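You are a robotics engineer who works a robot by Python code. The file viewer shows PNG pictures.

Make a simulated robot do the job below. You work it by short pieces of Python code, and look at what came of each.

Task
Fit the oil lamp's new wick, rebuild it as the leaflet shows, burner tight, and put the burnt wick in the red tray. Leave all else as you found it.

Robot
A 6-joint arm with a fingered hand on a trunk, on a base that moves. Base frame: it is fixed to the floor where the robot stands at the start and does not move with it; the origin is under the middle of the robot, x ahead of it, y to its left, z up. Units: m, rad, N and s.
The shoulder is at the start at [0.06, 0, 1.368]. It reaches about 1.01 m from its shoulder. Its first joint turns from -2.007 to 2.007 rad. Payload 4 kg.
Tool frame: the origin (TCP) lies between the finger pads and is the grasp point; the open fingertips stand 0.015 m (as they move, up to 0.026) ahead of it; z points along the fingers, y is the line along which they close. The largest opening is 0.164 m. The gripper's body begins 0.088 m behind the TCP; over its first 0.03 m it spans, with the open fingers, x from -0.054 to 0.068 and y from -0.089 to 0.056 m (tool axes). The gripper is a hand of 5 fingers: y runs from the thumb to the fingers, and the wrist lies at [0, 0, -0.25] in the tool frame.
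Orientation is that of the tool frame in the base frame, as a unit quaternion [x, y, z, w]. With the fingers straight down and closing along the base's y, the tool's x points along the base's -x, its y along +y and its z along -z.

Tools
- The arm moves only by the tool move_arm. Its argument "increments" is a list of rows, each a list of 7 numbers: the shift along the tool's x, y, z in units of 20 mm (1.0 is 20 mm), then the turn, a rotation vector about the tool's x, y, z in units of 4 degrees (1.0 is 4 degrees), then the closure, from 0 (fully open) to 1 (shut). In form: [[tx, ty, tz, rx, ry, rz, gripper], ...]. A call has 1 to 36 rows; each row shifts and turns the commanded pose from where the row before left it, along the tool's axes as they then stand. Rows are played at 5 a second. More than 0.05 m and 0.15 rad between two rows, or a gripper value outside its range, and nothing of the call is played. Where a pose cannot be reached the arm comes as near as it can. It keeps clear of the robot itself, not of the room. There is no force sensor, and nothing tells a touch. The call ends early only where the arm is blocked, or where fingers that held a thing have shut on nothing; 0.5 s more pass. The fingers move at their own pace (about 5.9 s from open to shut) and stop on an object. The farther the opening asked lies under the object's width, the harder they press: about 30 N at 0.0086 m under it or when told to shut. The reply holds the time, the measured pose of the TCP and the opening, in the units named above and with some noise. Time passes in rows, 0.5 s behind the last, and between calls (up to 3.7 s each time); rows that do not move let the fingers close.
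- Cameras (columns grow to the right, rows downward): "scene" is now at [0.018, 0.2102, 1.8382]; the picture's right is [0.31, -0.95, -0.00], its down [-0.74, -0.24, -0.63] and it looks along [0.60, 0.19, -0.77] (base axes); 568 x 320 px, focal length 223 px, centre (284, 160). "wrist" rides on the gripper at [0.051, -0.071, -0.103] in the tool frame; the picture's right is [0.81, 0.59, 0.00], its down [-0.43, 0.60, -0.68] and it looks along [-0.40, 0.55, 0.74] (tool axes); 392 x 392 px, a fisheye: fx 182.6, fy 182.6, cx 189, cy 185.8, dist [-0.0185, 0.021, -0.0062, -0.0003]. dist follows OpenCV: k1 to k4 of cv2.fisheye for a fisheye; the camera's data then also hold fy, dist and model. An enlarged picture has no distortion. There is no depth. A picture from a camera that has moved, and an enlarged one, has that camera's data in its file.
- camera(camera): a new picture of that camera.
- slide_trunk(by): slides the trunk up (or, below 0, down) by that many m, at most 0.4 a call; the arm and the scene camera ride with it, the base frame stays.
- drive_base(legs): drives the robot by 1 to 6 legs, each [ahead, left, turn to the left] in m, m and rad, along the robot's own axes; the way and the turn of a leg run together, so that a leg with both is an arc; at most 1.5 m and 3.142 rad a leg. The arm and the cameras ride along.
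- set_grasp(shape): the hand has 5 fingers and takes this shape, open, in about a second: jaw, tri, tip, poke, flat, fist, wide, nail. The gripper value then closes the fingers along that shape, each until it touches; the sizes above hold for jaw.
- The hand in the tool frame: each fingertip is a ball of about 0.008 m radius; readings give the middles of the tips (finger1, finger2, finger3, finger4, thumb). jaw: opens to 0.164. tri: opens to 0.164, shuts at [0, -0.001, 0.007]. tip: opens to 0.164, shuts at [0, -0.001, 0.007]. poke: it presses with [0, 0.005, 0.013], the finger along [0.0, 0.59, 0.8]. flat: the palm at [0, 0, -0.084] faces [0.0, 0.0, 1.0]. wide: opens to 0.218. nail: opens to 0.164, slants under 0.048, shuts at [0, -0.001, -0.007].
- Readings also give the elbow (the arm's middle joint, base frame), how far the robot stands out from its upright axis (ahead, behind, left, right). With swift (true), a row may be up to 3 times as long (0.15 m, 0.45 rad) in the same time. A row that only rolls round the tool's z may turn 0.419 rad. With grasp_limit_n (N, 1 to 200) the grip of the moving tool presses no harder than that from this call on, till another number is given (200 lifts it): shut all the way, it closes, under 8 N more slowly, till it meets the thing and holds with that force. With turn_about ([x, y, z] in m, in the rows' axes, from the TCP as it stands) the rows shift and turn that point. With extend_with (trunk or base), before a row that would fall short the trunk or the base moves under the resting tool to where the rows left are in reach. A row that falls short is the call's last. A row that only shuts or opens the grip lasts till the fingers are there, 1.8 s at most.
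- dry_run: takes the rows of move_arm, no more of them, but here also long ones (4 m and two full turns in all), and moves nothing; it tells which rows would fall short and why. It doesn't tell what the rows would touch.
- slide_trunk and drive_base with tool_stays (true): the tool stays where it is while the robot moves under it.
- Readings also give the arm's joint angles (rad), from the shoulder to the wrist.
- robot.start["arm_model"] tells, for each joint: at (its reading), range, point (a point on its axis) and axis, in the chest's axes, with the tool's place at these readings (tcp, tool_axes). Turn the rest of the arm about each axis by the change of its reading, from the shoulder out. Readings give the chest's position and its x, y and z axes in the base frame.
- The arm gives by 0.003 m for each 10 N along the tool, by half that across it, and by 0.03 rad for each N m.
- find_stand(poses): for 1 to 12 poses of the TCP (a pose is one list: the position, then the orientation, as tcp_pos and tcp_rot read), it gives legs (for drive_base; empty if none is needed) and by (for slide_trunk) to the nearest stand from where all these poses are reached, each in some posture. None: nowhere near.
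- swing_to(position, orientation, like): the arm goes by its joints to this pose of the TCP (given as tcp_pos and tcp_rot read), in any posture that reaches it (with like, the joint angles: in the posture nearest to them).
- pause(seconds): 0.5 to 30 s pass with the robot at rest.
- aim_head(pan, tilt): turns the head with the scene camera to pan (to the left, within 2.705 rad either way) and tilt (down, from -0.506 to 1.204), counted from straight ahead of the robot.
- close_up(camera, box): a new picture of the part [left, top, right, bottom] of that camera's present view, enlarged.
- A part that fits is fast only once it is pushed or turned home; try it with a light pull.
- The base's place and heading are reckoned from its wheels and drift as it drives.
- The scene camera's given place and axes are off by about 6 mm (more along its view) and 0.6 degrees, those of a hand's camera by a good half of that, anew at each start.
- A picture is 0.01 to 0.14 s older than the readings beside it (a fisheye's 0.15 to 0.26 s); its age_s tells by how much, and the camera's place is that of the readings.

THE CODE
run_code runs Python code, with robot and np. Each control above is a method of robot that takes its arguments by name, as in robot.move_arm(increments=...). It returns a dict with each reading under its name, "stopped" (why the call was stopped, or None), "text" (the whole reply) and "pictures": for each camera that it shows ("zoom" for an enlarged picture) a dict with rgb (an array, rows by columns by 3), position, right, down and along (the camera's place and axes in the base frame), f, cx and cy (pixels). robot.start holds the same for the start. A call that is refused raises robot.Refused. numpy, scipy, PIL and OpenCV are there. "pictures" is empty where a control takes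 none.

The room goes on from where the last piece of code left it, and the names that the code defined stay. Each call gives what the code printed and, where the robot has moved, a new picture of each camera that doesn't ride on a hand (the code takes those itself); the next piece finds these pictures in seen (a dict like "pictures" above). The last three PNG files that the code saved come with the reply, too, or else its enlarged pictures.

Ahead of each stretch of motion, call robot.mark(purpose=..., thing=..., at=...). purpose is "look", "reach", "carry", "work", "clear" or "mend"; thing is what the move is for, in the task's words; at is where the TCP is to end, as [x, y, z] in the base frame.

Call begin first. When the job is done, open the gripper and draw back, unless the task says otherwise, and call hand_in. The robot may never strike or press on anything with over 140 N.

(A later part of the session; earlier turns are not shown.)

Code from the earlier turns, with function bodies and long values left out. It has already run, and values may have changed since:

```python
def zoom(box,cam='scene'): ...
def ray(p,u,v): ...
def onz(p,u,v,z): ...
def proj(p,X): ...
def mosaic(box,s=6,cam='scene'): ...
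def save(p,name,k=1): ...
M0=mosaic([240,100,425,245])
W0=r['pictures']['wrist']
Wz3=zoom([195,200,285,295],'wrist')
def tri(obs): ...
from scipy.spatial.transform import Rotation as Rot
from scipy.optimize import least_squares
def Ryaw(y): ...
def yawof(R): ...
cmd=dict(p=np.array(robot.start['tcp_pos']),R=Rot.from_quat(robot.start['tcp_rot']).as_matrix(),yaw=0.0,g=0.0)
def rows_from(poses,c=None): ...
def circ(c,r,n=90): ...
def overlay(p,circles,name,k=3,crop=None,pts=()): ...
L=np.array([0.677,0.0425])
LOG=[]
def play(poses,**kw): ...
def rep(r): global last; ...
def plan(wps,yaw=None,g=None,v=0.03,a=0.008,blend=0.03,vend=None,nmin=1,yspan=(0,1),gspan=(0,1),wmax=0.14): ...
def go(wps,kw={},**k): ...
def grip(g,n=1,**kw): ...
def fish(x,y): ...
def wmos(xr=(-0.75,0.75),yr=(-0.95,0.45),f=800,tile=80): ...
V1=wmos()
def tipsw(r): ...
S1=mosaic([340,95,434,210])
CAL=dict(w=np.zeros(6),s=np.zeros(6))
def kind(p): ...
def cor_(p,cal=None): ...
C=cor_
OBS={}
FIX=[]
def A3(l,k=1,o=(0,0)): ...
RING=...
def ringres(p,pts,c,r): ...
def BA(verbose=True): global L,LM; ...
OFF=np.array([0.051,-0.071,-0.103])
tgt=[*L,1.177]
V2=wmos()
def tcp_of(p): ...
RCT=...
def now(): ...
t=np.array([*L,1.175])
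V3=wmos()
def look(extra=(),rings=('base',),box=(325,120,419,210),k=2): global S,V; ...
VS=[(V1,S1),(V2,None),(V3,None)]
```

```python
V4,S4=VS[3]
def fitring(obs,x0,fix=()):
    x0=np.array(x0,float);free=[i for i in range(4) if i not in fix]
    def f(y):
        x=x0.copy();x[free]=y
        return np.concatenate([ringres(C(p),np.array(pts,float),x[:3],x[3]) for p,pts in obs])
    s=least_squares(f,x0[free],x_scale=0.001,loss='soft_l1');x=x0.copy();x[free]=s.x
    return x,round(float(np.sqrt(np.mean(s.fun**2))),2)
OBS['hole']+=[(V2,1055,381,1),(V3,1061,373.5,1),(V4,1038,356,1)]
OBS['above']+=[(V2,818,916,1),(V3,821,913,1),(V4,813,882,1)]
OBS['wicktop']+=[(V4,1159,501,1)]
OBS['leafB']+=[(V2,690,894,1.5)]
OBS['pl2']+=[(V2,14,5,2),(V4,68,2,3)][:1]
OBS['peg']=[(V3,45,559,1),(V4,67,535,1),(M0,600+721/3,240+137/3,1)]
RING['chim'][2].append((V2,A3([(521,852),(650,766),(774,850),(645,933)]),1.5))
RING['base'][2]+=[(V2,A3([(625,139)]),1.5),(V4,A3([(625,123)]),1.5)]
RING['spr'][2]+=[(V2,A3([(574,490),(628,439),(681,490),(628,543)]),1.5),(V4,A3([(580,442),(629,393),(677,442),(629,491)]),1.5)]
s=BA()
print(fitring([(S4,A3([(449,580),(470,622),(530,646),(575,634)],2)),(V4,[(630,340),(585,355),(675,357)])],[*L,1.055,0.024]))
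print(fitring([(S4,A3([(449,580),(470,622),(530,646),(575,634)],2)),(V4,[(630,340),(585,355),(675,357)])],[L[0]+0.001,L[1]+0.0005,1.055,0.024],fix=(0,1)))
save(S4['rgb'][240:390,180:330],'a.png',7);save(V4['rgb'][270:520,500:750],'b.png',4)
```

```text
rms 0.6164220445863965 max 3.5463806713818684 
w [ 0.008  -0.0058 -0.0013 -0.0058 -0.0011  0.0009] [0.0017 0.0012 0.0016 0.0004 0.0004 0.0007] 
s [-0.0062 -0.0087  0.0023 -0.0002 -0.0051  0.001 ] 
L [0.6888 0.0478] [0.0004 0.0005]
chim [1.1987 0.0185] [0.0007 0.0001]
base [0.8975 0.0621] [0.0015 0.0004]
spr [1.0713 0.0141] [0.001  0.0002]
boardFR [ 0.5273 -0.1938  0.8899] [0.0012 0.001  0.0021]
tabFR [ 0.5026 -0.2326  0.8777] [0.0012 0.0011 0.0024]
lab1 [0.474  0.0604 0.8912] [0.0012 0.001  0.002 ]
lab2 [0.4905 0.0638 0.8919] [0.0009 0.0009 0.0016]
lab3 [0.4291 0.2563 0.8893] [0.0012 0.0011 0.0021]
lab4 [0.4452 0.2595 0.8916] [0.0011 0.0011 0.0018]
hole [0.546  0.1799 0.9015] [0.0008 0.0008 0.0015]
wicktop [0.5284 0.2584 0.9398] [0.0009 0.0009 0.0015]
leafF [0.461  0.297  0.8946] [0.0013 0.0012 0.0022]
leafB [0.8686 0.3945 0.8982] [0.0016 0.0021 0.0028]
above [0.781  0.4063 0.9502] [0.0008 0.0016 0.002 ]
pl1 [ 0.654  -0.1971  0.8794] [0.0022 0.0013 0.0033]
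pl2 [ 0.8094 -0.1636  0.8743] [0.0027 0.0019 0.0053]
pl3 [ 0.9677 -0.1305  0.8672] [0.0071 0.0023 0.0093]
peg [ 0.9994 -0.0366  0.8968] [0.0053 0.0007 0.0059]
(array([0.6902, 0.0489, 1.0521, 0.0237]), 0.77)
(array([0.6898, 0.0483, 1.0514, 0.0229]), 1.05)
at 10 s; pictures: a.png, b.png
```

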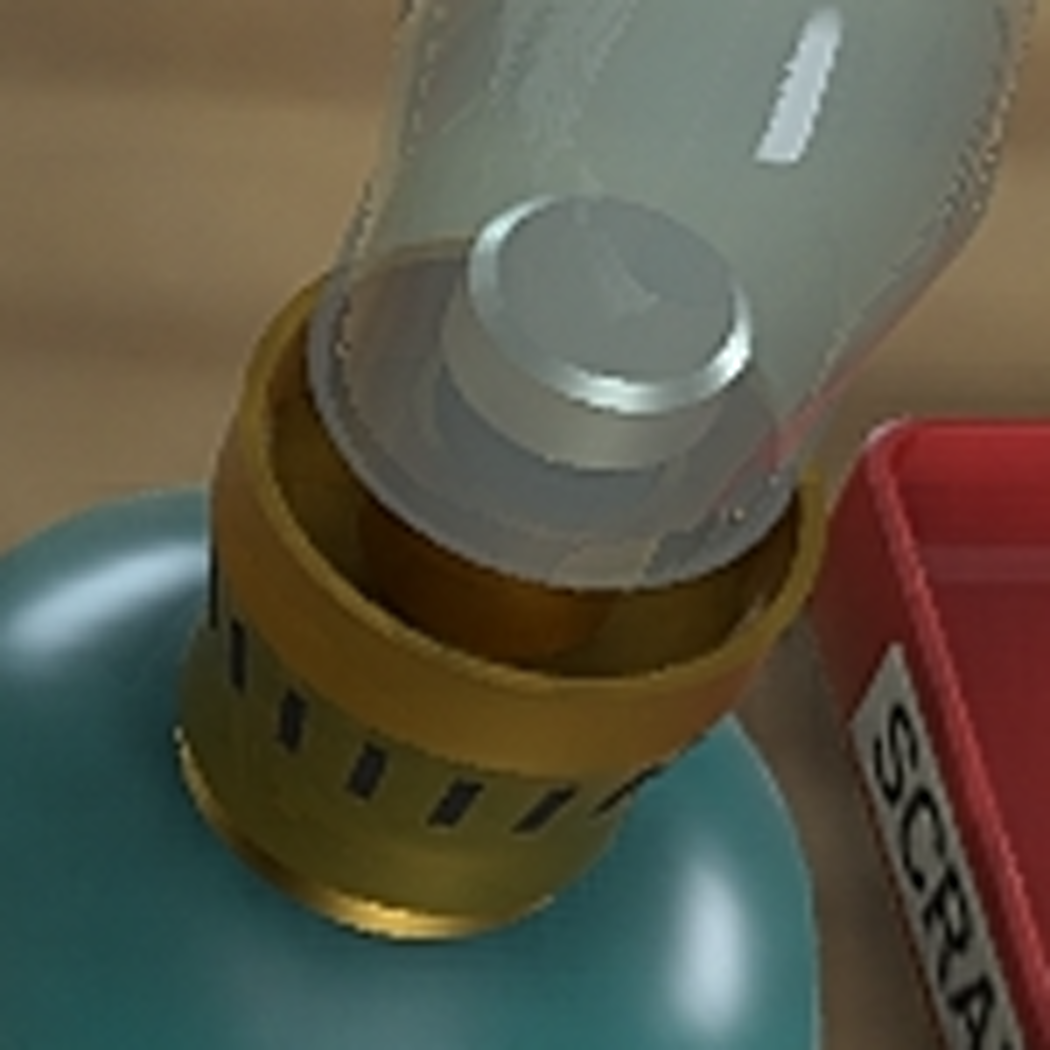

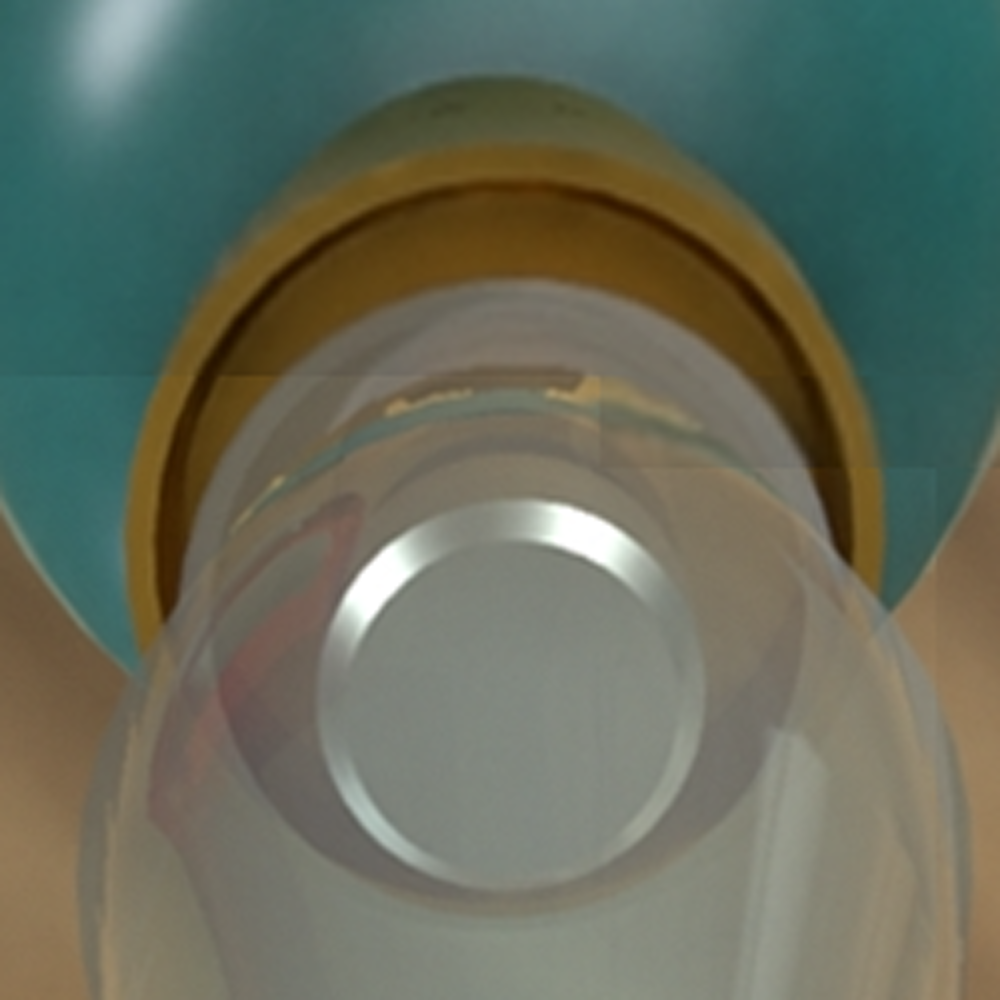

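```python
CH=np.array([0.572,-0.09])
robot.mark(purpose='carry',thing='lamp chimney',at=[0.572,-0.09,1.039])
r=go([[cmd['p'][0],cmd['p'][1],1.262],[0.615,-0.04,1.235],[*CH,1.14],[*CH,1.047]],v=0.026,a=0.005,blend=[0.03,0.05,0.05])
look(extra=[([*CH,0.891],0.0237),([*CH,1.047-0.1486],0.0237)],box=(335,140,429,240))
```

```text
t 14.6 cmd [ 0.572 -0.09   1.047] tcp [0.5733, -0.0903, 1.0474] rot err [-0.002  0.002  0.   ] w 0.0305 j [0.175, 0.712, 0.0, 1.831, 0.0, 0.6, -1.745]
   tips [[0.0231, -0.0073, 0.0065], [0.0152, 0.0206, 0.0079], [-0.0131, 0.0191, 0.0062], [-0.0213, -0.0075, 0.0055], [0.0, -0.0219, 0.0076]]
tcp [ 0.5742 -0.0886  1.0464] tilt [-0.0032 -0.0004]
view 4
at 15 s; pictures: scene, v.png, s.png
```

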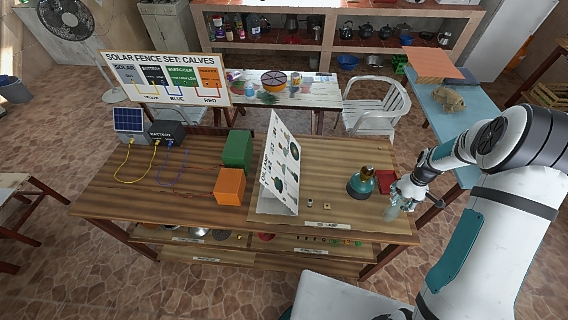

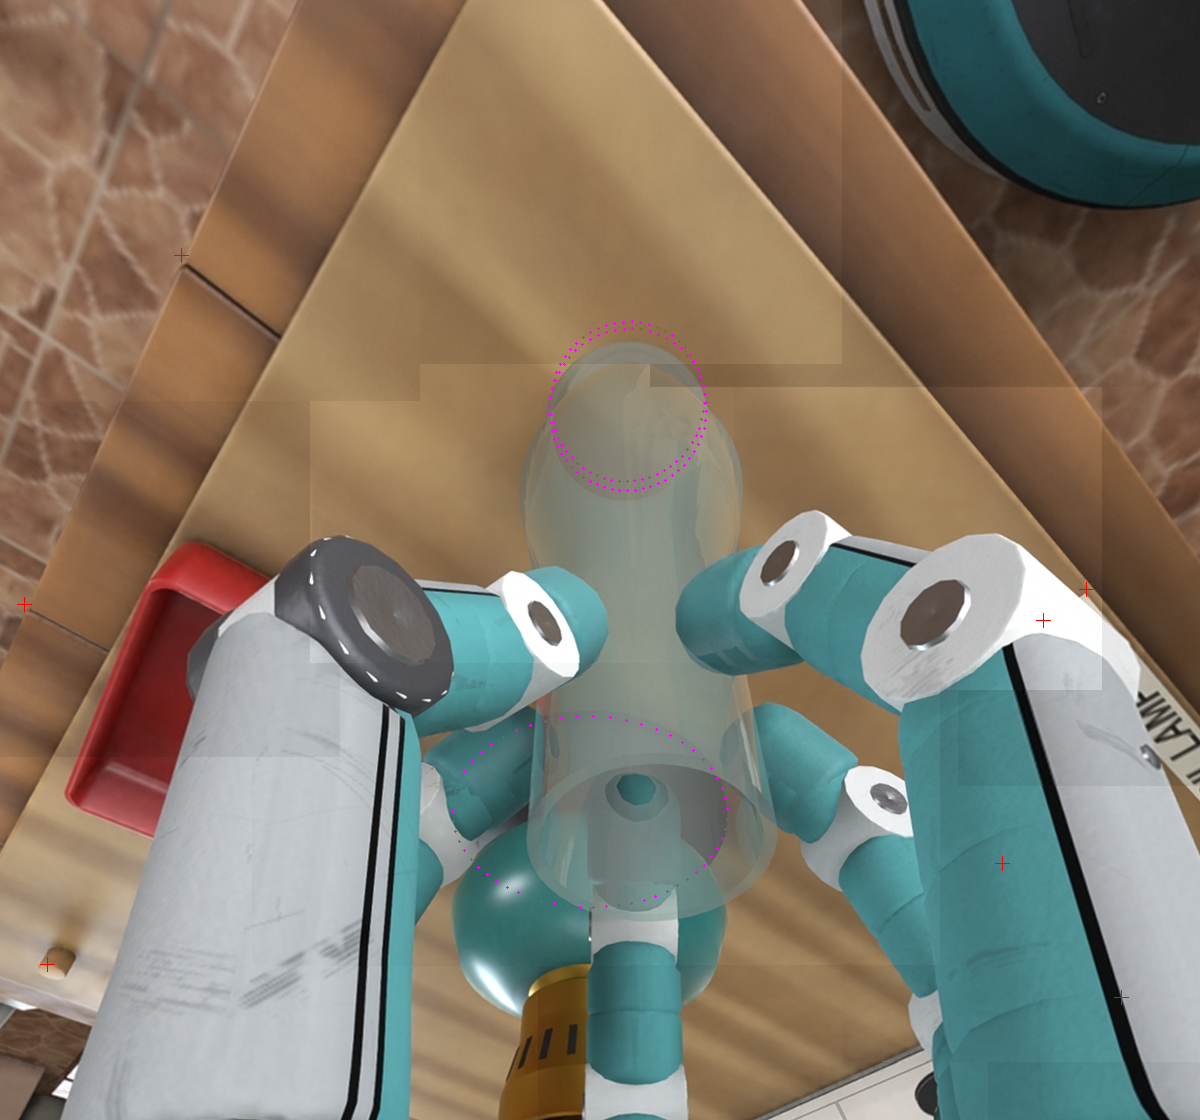

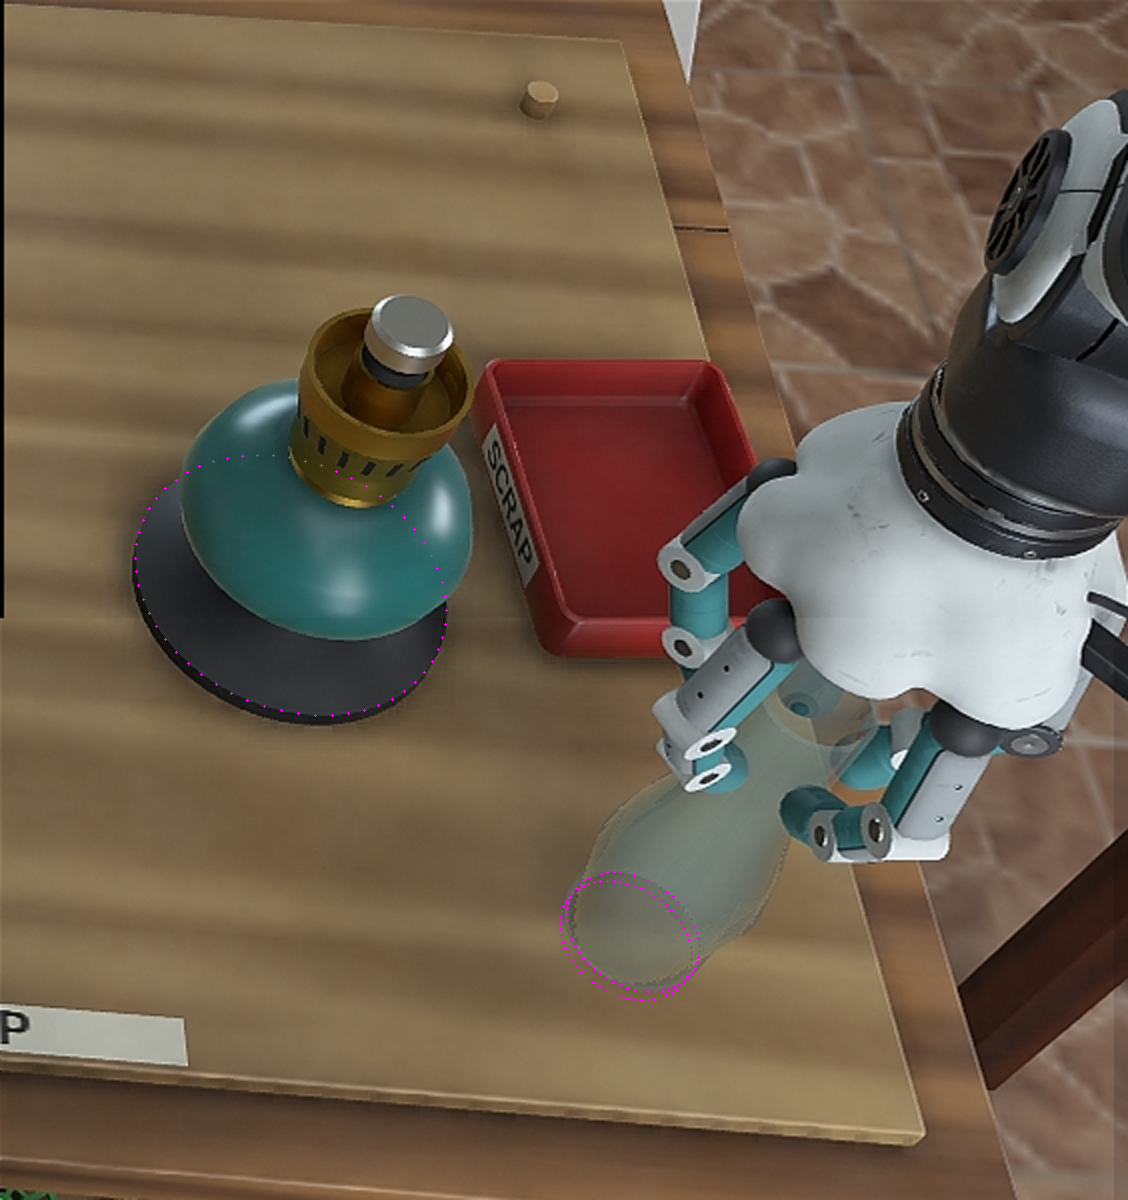

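```python
V5,S5=VS[4]
V5b=wmos((-1.0,1.2),(-1.4,0.9),500)
overlay(C(V5b),[],'v.png',1,pts=list(LM.values()))
save(S5['rgb'][130:280,120:270],'a.png',7)
```

```text
at 15 s; pictures: v.png, a.png
```

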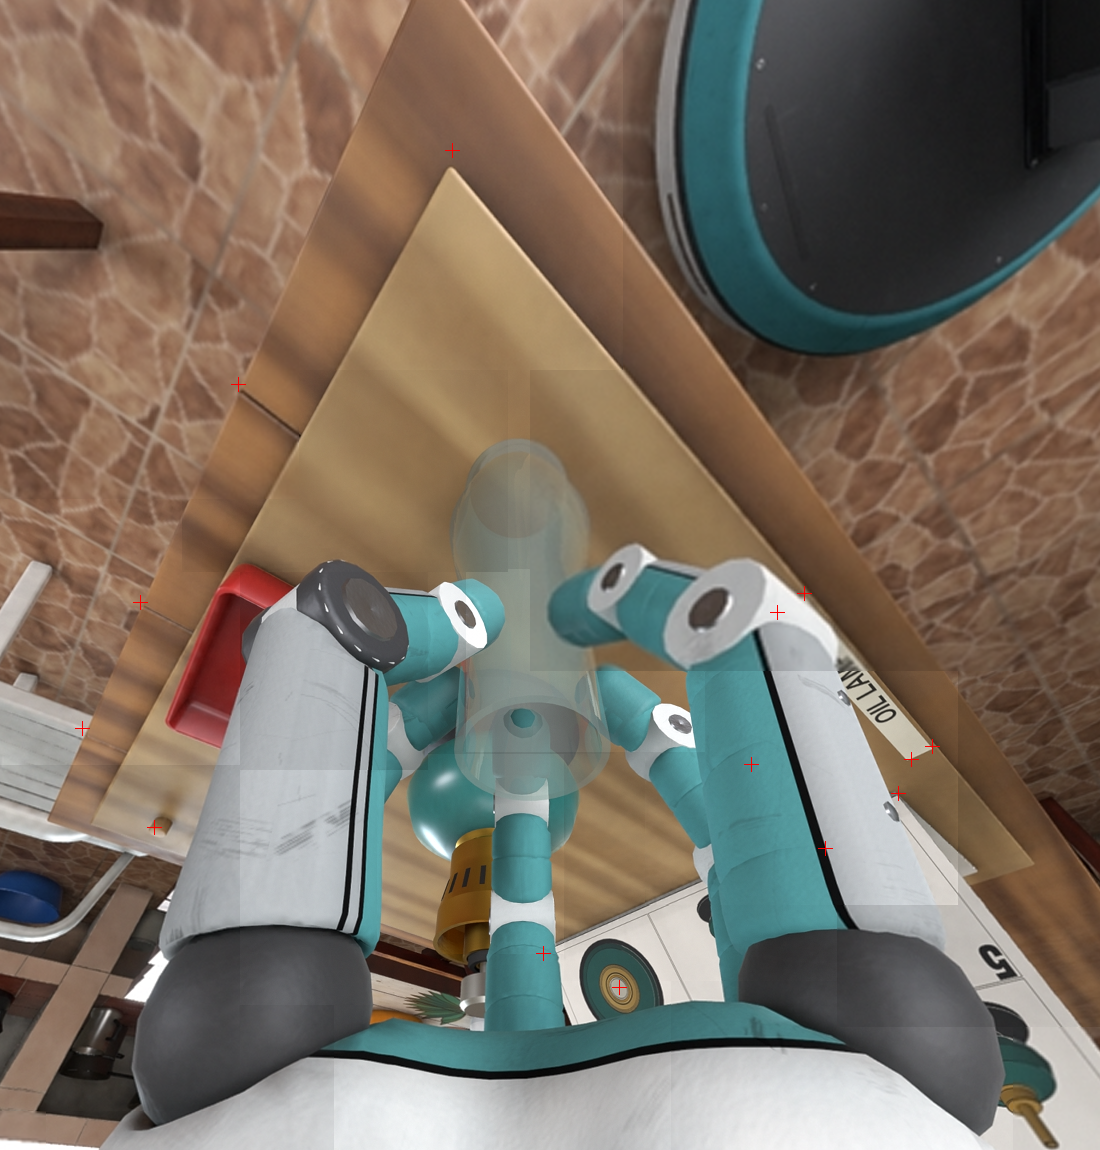

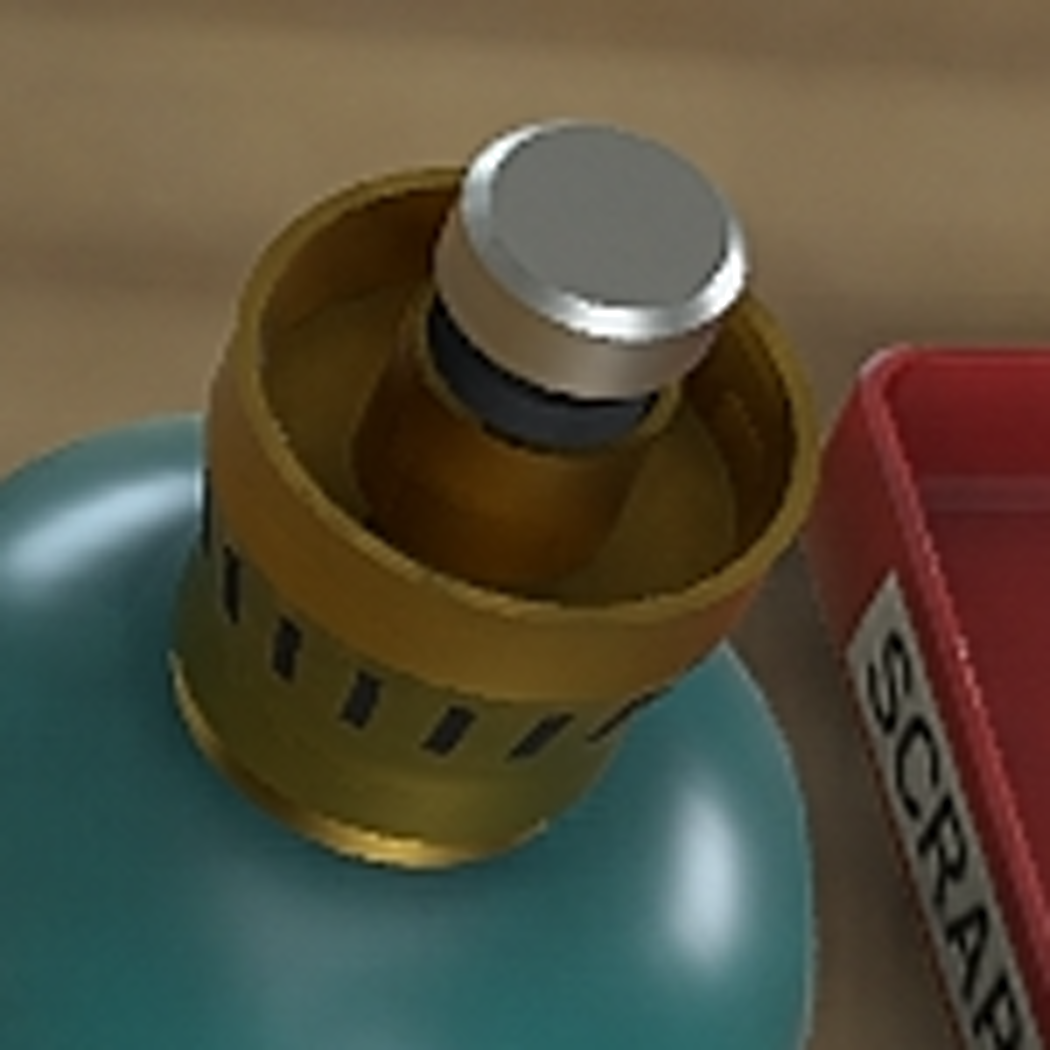

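```python
OBS['boardFR']+=[(V5b,451,166,1.5),(S5,927/2,1135/2,1)]
OBS['pl1']+=[(V5,186,265,1.5)];OBS['pl2']+=[(V5,29,609,1.5)];OBS['pl3']+=[(S5,729/2,230/2,1)]
OBS['lab3']+=[(V5b,930,747,1)];OBS['lab4']+=[(V5b,909,759,1)];OBS['above']+=[(V5b,619,988,1)]
OBS['lab1']+=[(S5,188/2,1065/2,1)];OBS['lab2']+=[(S5,184/2,1018/2,1)]
OBS['peg']=OBS['peg'][:2]+[(S5,541/2,93/2,1),(V5,54,969,1.5)]
s=BA();print(np.round(s.fun,1))
```

```text
rms 0.777811470259941 max 3.9279939203285466 
w [ 0.0041 -0.007   0.0012 -0.0057 -0.0015  0.0004] [0.0013 0.0011 0.0014 0.0004 0.0004 0.0008] 
s [-0.0019 -0.0075  0.0051  0.0002 -0.0026  0.0055] 
L [0.6891 0.0479] [0.0004 0.0005]
chim [1.1986 0.0186] [0.0007 0.0001]
base [0.8995 0.0615] [0.0014 0.0004]
spr [1.0717 0.0141] [0.0009 0.0002]
boardFR [ 0.5295 -0.1916  0.8895] [0.0008 0.0008 0.002 ]
tabFR [ 0.504  -0.2311  0.8754] [0.0012 0.0011 0.0026]
lab1 [0.4753 0.0615 0.8925] [0.001  0.0009 0.0018]
lab2 [0.4917 0.065  0.8939] [0.0007 0.0008 0.0013]
lab3 [0.4317 0.257  0.8908] [0.0009 0.0011 0.0013]
lab4 [0.4472 0.26   0.8933] [0.0009 0.001  0.0014]
hole [0.5472 0.1802 0.9038] [0.0007 0.0008 0.0013]
wicktop [0.5298 0.2584 0.9423] [0.0007 0.0009 0.0013]
leafF [0.4629 0.2971 0.8977] [0.0012 0.0012 0.0019]
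leafB [0.869 0.393 0.902] [0.0016 0.002  0.0025]
above [0.7817 0.4047 0.9537] [0.0008 0.0013 0.0015]
pl1 [ 0.6553 -0.195   0.8789] [0.0018 0.0007 0.0035]
pl2 [ 0.8078 -0.1618  0.8773] [0.0011 0.0007 0.0015]
pl3 [ 0.9645 -0.1297  0.8713] [0.0058 0.0019 0.0069]
peg [ 0.9955 -0.0362  0.9018] [0.0017 0.0007 0.0018]
[ 0.5 -0.9  0.1 -1.1 -0.3  0.1 -0.2 -0.6  0.4  0.  -0.3  0.7 -0.   0.  -0.5 -0.2 -0.3  0.9 -0.1 -0.2 -0.3 -0.5  0.5 -0.4  0.   0.   0.5  0.2  0.1  0.   0.3
  0.6 -0.1  0.   1.7 -0.3 -0.1 -0.  -1.4 -0.6 -0.1 -0.3  0.3 -0.1 -0.1  0.1  0.2  1.1  0.4 -0.   0.4 -1.  -1.4  0.2 -0.3  0.3 -0.9  3.2 -0.1 -2.4 -2.  -0.1
  0.1  3.4 -0.6  1.5  0.3 -0.1  0.5 -0.9 -0.3 -0.6  0.7  0.1  0.8 -0.3 -0.1  0.7  0.1  0.1 -0.2 -0.2 -0.9 -0.7  0.5  0.1  0.3  1.1 -0.3 -0.7 -0.9  0.9  0.9
  0.7  0.4  0.1  0.1 -0.9 -1.7  1.   0.6  0.1 -0.2  0.6  0.5 -1.2 -0.1 -0.1  0.   0.   0.  -0.1  0.  -0.2  0.2 -0.3 -0.1 -0.2 -0.1 -0.3  0.1  0.1 -0.   0.5
 -0.9 -1.2  0.3 -0.4  0.2 -0.4 -0.   0.5 -0.2  0.4  0.2  0.5  0.4  0.3 -0.5 -0.3  0.9  0.1 -0.2 -0.2 -0.4 -0.  -0.5  0.2  1.2 -0.3 -0.5  0.1  0.1  0.1 -0.1
 -1.1 -0.7 -0.7  0.3  0.6  0.8 -0.2  0.9 -0.1 -2.3 -0.4  0.2 -0.5 -0.  -0.6 -1.2 -1.1  0.5 -0.1  0.3  3.9  1.1 -1.7 -0.7 -0.4  0.4  0.3]
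at 15 s; pictures: none, as the robot has not moved
```

```python
CAL['wf']=np.zeros(3);CAL['sf']=np.zeros(3);CAL['d']={}
def key(p):return tuple(np.round(p['position'],4))
def C(p,cal=None):
    cal=cal or CAL;k=kind(p);c=cal[k]
    if '_R' not in p:p['_R']=Rot.from_matrix(np.stack([p['right'],p['down'],p['along']],1)).as_matrix()
    d=cal['d'].get(key(p),np.zeros(6))
    Rc=p['_R'];R=Rc@Rot.from_rotvec(c[:3]+Rc.T@d[:3]).as_matrix()
    q=dict(p);q.update(position=np.array(p['position'])+Rc@c[3:]+d[3:],right=R[:,0],down=R[:,1],along=R[:,2],f=p['f']*(1+cal[k+'f'][0]));return q
PLANE=[['boardFR','lab1','lab2','lab3','lab4'],['tabFR','pl1','pl2','pl3']]
def BA(verbose=True,sr=0.001,sp=0.0005,sf=0.01):
    global L,LM
    names=list(OBS);rn=list(RING)
    keys=sorted({key(o[0]) for k in OBS for o in OBS[k]}|{key(o[0]) for k in rn for o in RING[k][2]})
    x0=np.r_[CAL['w'],CAL['s'],L,CAL['wf'][0],CAL['sf'][0],np.ravel([RING[k][:2] for k in rn]),np.ravel([tri([(C(o[0]),o[1],o[2]) for o in OBS[k]])[0] for k in names]),np.ravel([CAL['d'].get(k,np.zeros(6)) for k in keys])]
    nd=6*len(keys)
    def mk(x):return dict(w=x[:6],s=x[6:12],wf=x[14:15],sf=x[15:16],d=dict(zip(keys,x[-nd:].reshape(-1,6))))
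    def f(x):
        cal=mk(x);cache={}
        def cc(p):
            if id(p) not in cache:cache[id(p)]=C(p,cal)
            return cache[id(p)]
        e=[];o=16;lm={}
        for k in rn:
            for p,pts,s in RING[k][2]:e.append(ringres(cc(p),pts,np.r_[x[12:14],x[o]],x[o+1])/s)
            o+=2
        for k in names:
            lm[k]=x[o:o+3]
            for p,u,v,s in OBS[k]:e.append((proj(cc(p),x[o:o+3])-(u,v))/s)
            o+=3
        for p,X,u,v,s in FIX:e.append((proj(cc(p),X+cal['d'].get(key(V1),np.zeros(6))[3:])-(u,v))/s)
        for pl in PLANE:
            z=np.array([lm[k][2] for k in pl]);e.append((z-z.mean())/0.0005)
        e+=[x[:3]/0.008,x[3:6]/0.005,x[6:9]/0.012,x[9:12]/0.008,x[14:16]/sf,(x[-nd:].reshape(-1,6)/([sr]*3+[sp]*3)).ravel()]
        return np.concatenate(e)
    s=least_squares(f,x0,loss='soft_l1',x_scale=0.001,max_nfev=25);x=s.x
    sd=np.sqrt(np.diag(np.linalg.pinv(s.jac.T@s.jac)))
    CAL.update(mk(x));L=x[12:14];o=16
    print('cost',s.cost,'max',np.abs(s.fun).max(),'\nw',x[:6],sd[:6],'\ns',x[6:12],'\nL',L,sd[12:14],'f',x[14:16],sd[14:16])
    for k in rn:RING[k][:2]=x[o:o+2];print(k,x[o:o+2],sd[o:o+2]);o+=2
    LM={}
    for k in names:
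        LM[k]=x[o:o+3]
        if (verbose or k in('hole','wicktop','lab2')) and not k.startswith('_'):print(k,x[o:o+3],sd[o:o+3])
        o+=3
    if verbose:
        for k in keys:print(np.array(k),CAL['d'][k])
    return s
s=BA()
```

```text
cost 30.116048611966477 max 3.928201552498507 
w [ 0.0051 -0.0069  0.0002 -0.0056 -0.0015  0.0004] [0.0019 0.0019 0.0022 0.0004 0.0005 0.001 ] 
s [-0.0019 -0.0055  0.0035 -0.0023 -0.0022  0.0018] 
L [0.6892 0.0482] [0.0006 0.0007] f [0.0025 0.0036] [0.0039 0.0067]
chim [1.1982 0.0186] [0.0009 0.0001]
base [0.8987 0.0616] [0.0017 0.0006]
spr [1.0709 0.0141] [0.0013 0.0002]
boardFR [ 0.529  -0.1918  0.891 ] [0.001  0.0012 0.0016]
tabFR [ 0.5039 -0.2313  0.8762] [0.0014 0.0013 0.0018]
lab1 [0.4754 0.0615 0.8912] [0.0012 0.001  0.0016]
lab2 [0.4921 0.0652 0.8915] [0.0011 0.001  0.0016]
lab3 [0.4311 0.2565 0.8908] [0.0014 0.0014 0.0016]
lab4 [0.447  0.2605 0.8915] [0.0014 0.0013 0.0016]
hole [0.5472 0.1805 0.9028] [0.001  0.001  0.0016]
wicktop [0.5294 0.2586 0.9412] [0.0012 0.0012 0.0016]
leafF [0.4627 0.2973 0.8959] [0.0016 0.0015 0.0022]
leafB [0.8692 0.3934 0.9005] [0.002  0.0024 0.0028]
above [0.7817 0.4053 0.9522] [0.0014 0.0019 0.0019]
pl1 [ 0.6563 -0.196   0.8763] [0.0011 0.0012 0.0018]
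pl2 [ 0.8087 -0.162   0.8761] [0.0014 0.0012 0.0018]
pl3 [ 0.9607 -0.128   0.8761] [0.0021 0.0015 0.0019]
peg [ 0.9959 -0.0356  0.9009] [0.0022 0.0013 0.0023]
[0.018  0.2102 1.8382] [-0.      0.0004  0.0002 -0.0001  0.     -0.0001]
[0.0198 0.2108 1.8381] [ 0.0005  0.0001  0.0001 -0.      0.0001 -0.0001]
[ 0.3905 -0.3069  1.3592] [-0.0003 -0.0003  0.0007  0.0001  0.     -0.0001]
[ 0.5235 -0.1596  1.1496] [-0.      0.0002 -0.0004 -0.0005 -0.0008  0.0008]
[ 0.6228 -0.0245  1.3662] [-0.0004 -0.0004 -0.0006  0.0002  0.0003 -0.0002]
[ 0.6366 -0.025   1.2781] [ 0.0004  0.0005 -0.0001  0.0002 -0.     -0.0001]
[ 0.6389 -0.0232  1.2789] [ 0.0002 -0.0001  0.0001  0.0001  0.0002 -0.    ]
[ 0.6396 -0.0226  1.3039] [ 0.      0.0002  0.0003 -0.0003 -0.     -0.    ]
at 15 s; pictures: none, as the robot has not moved
```

```python
r=go([cmd['p']+[0,0,-0.008]],v=0.003,a=0.002)
look(box=(335,140,429,240))
a=np.hstack([V5['rgb'][320:950,490:810],V['rgb'][320:950,490:810]]);save(a,'v.png',2)
```

```text
t 15.9 cmd [ 0.572 -0.09   1.039] tcp [0.574, -0.089, 1.0402] rot err [-0.002  0.002  0.   ] w 0.0306 j [0.175, 0.728, 0.0, 1.829, 0.0, 0.586, -1.744]
   tips [[0.0231, -0.0073, 0.0065], [0.0146, 0.0209, 0.0074], [-0.0131, 0.0191, 0.0062], [-0.0213, -0.0075, 0.0055], [0.0001, -0.0219, 0.0064]]
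tcp [ 0.5737 -0.0887  1.0401] tilt [-0.0055 -0.0015]
view 5
at 16 s; pictures: scene, s.png, v.png
```

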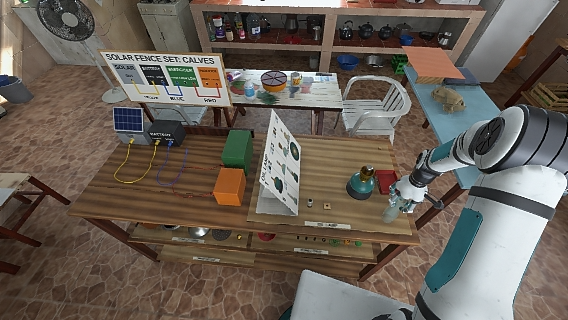

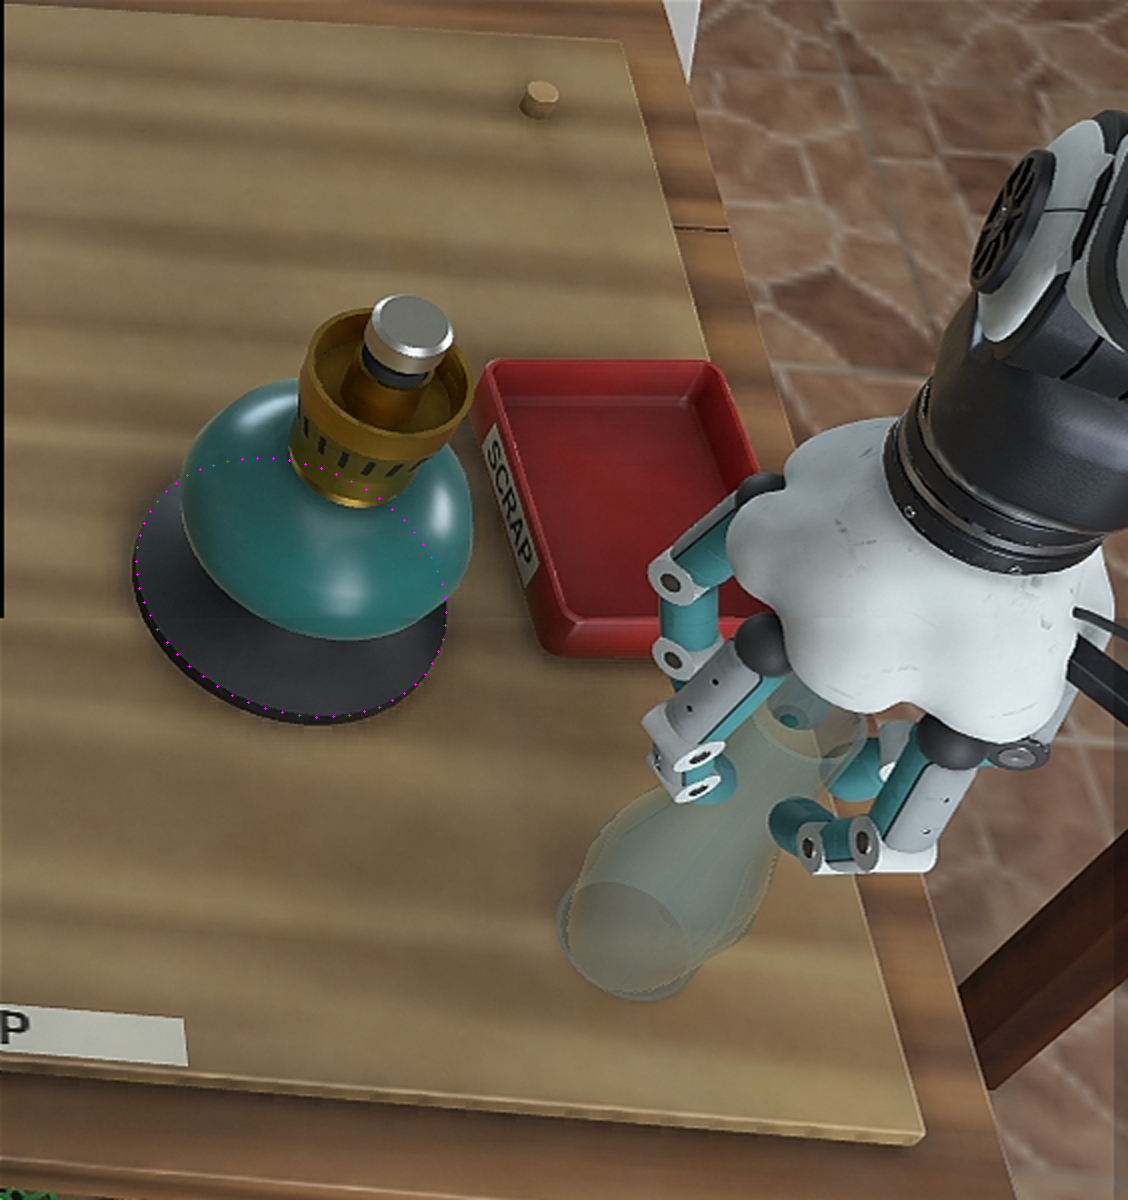

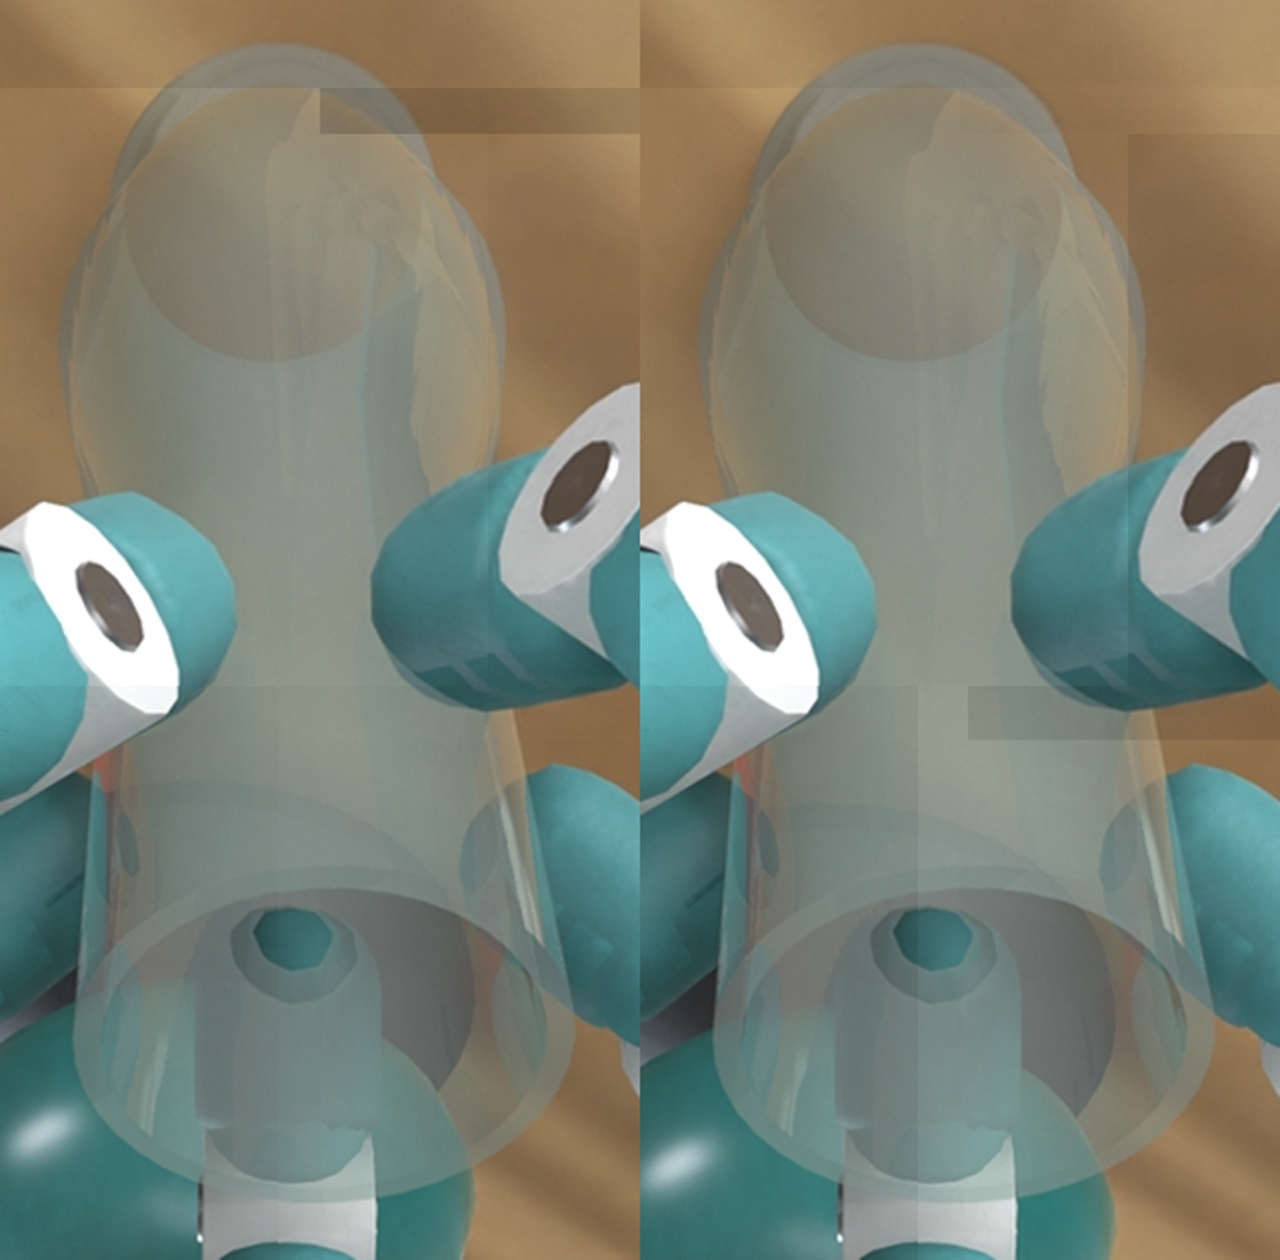

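```python
p=cmd['p']+[0,0,-0.0015]
robot.mark(purpose='clear',thing='lamp chimney',at=[0.572,-0.09,1.038])
r=play([(p,0,1.0),(p,0,1.0),(p,0,0.66)])
look(box=(335,140,429,240))
```

```text
t 17.6 cmd [ 0.572  -0.09    1.0375] tcp [0.5731, -0.0895, 1.0379] rot err [0.    0.002 0.   ] w 0.0542 j [0.173, 0.731, 0.0, 1.827, 0.0, 0.585, -1.744]
   tips [[0.034, -0.0107, 0.0073], [0.0215, 0.0287, 0.0075], [-0.0207, 0.0288, 0.0065], [-0.0346, -0.0115, 0.0067], [0.0, -0.0362, 0.0065]]
tcp [ 0.5738 -0.0879  1.038 ] tilt [-0.0047 -0.0019]
view 6
at 18 s; pictures: scene, v.png, s.png
```

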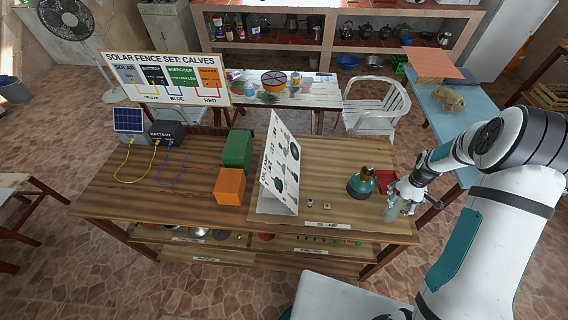

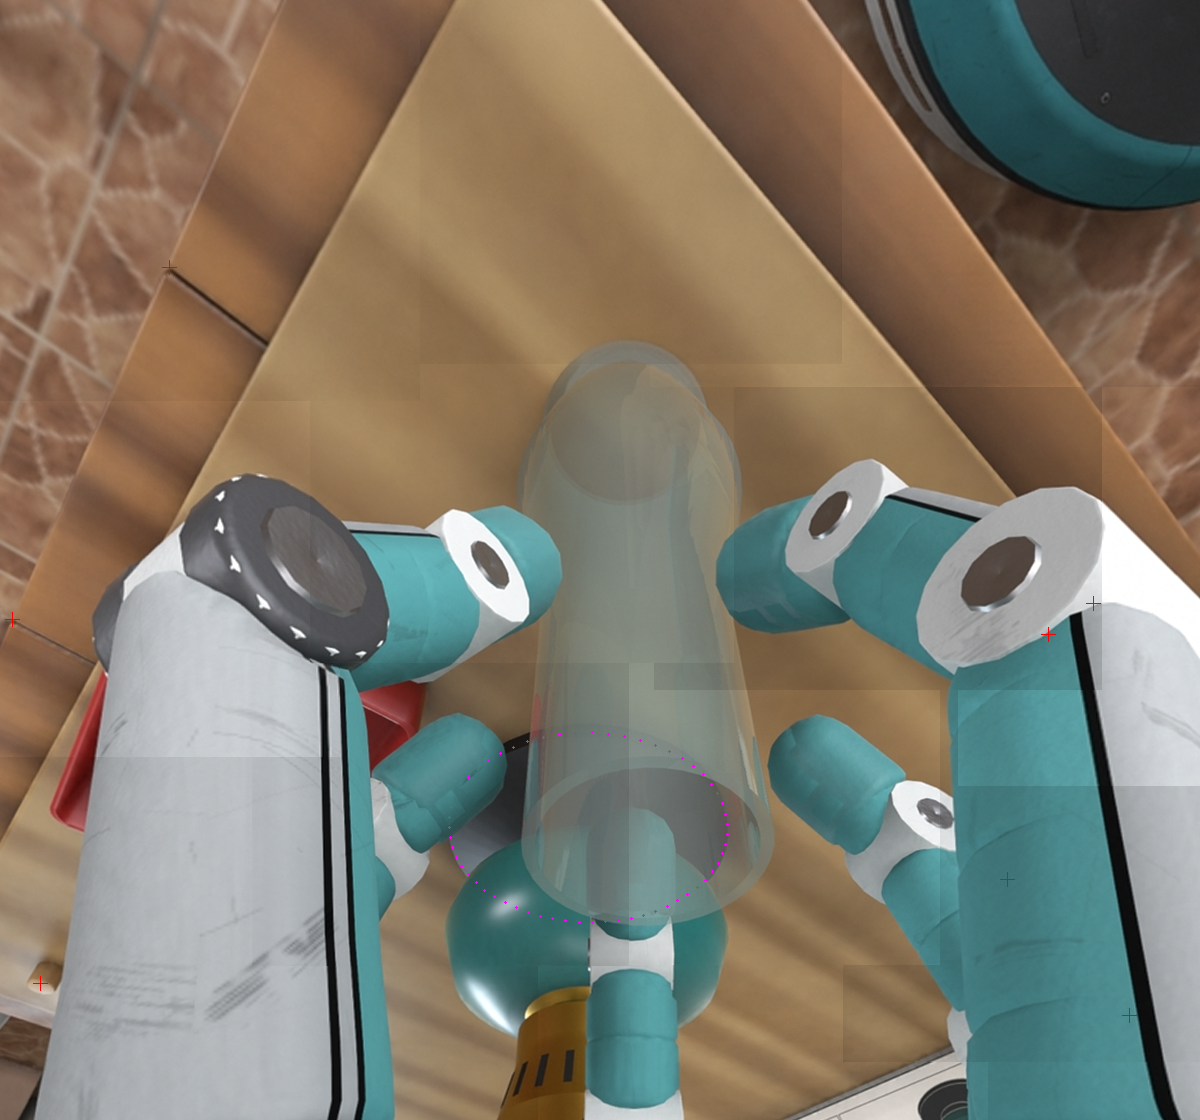

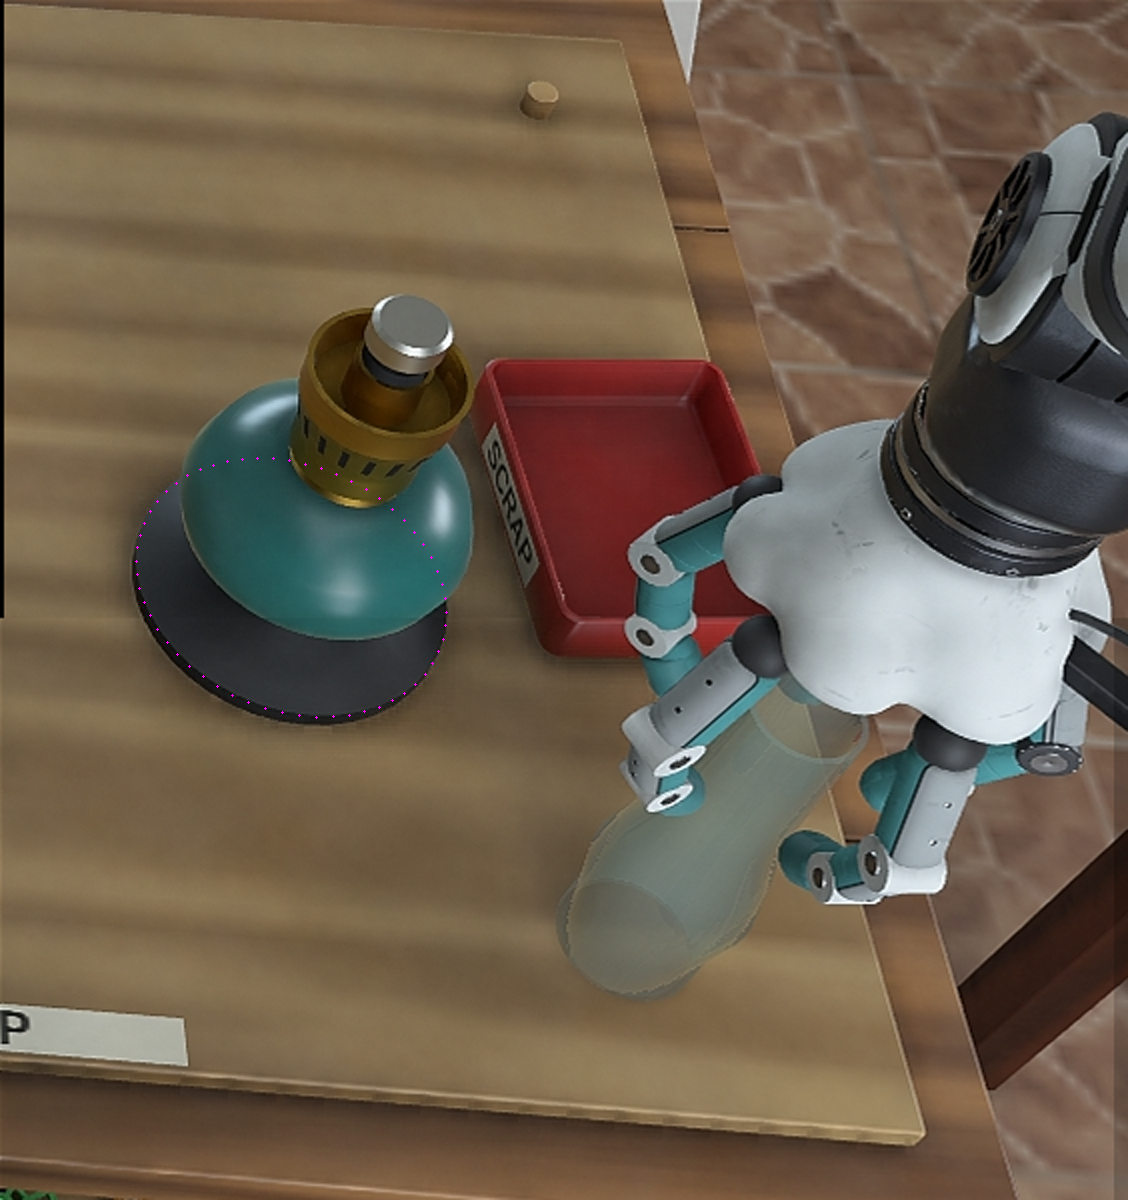

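```python
d=[np.array(r['tcp_pos'])-c['p'] for c,r in LOG[2:]]+[tcp_of(v)[0]-v['cmd']['p'] for v,_ in VS[2:]]
d=np.array(d);print(d.mean(0),d.std(0));cmd['p']=cmd['p']+d.mean(0);NLOG=len(LOG);NVS=len(VS)
CHP=cmd['p'].copy();print(CHP)
robot.mark(purpose='reach',thing='flame spreader',at=[float(L[0]),float(L[1]),1.072])
r=go([[*CHP[:2],1.125],[*L,1.13],[*L,1.10]],v=0.026,a=0.006,blend=[0.035,0.025])
look(rings=('base','spr'))
```

```text
[0.0016 0.0006 0.0005] [0.0005 0.0008 0.0007]
[ 0.5736 -0.0894  1.038 ]
t 21.5 cmd [0.6892 0.0482 1.1   ] tcp [0.6865, 0.0469, 1.0998] rot err [-0.002  0.002  0.   ] w 0.0547 j [-0.073, 0.84, 0.0, 1.41, 0.0, 0.892, -1.496]
   tips [[0.034, -0.0107, 0.0073], [0.0215, 0.0287, 0.0075], [-0.0207, 0.0288, 0.0065], [-0.0346, -0.0115, 0.0067], [0.0, -0.0362, 0.0065]]
tcp [0.6879 0.0486 1.0987] tilt [-0.0027 -0.0026]
view 7
at 22 s; pictures: scene, v.png, s.png
```

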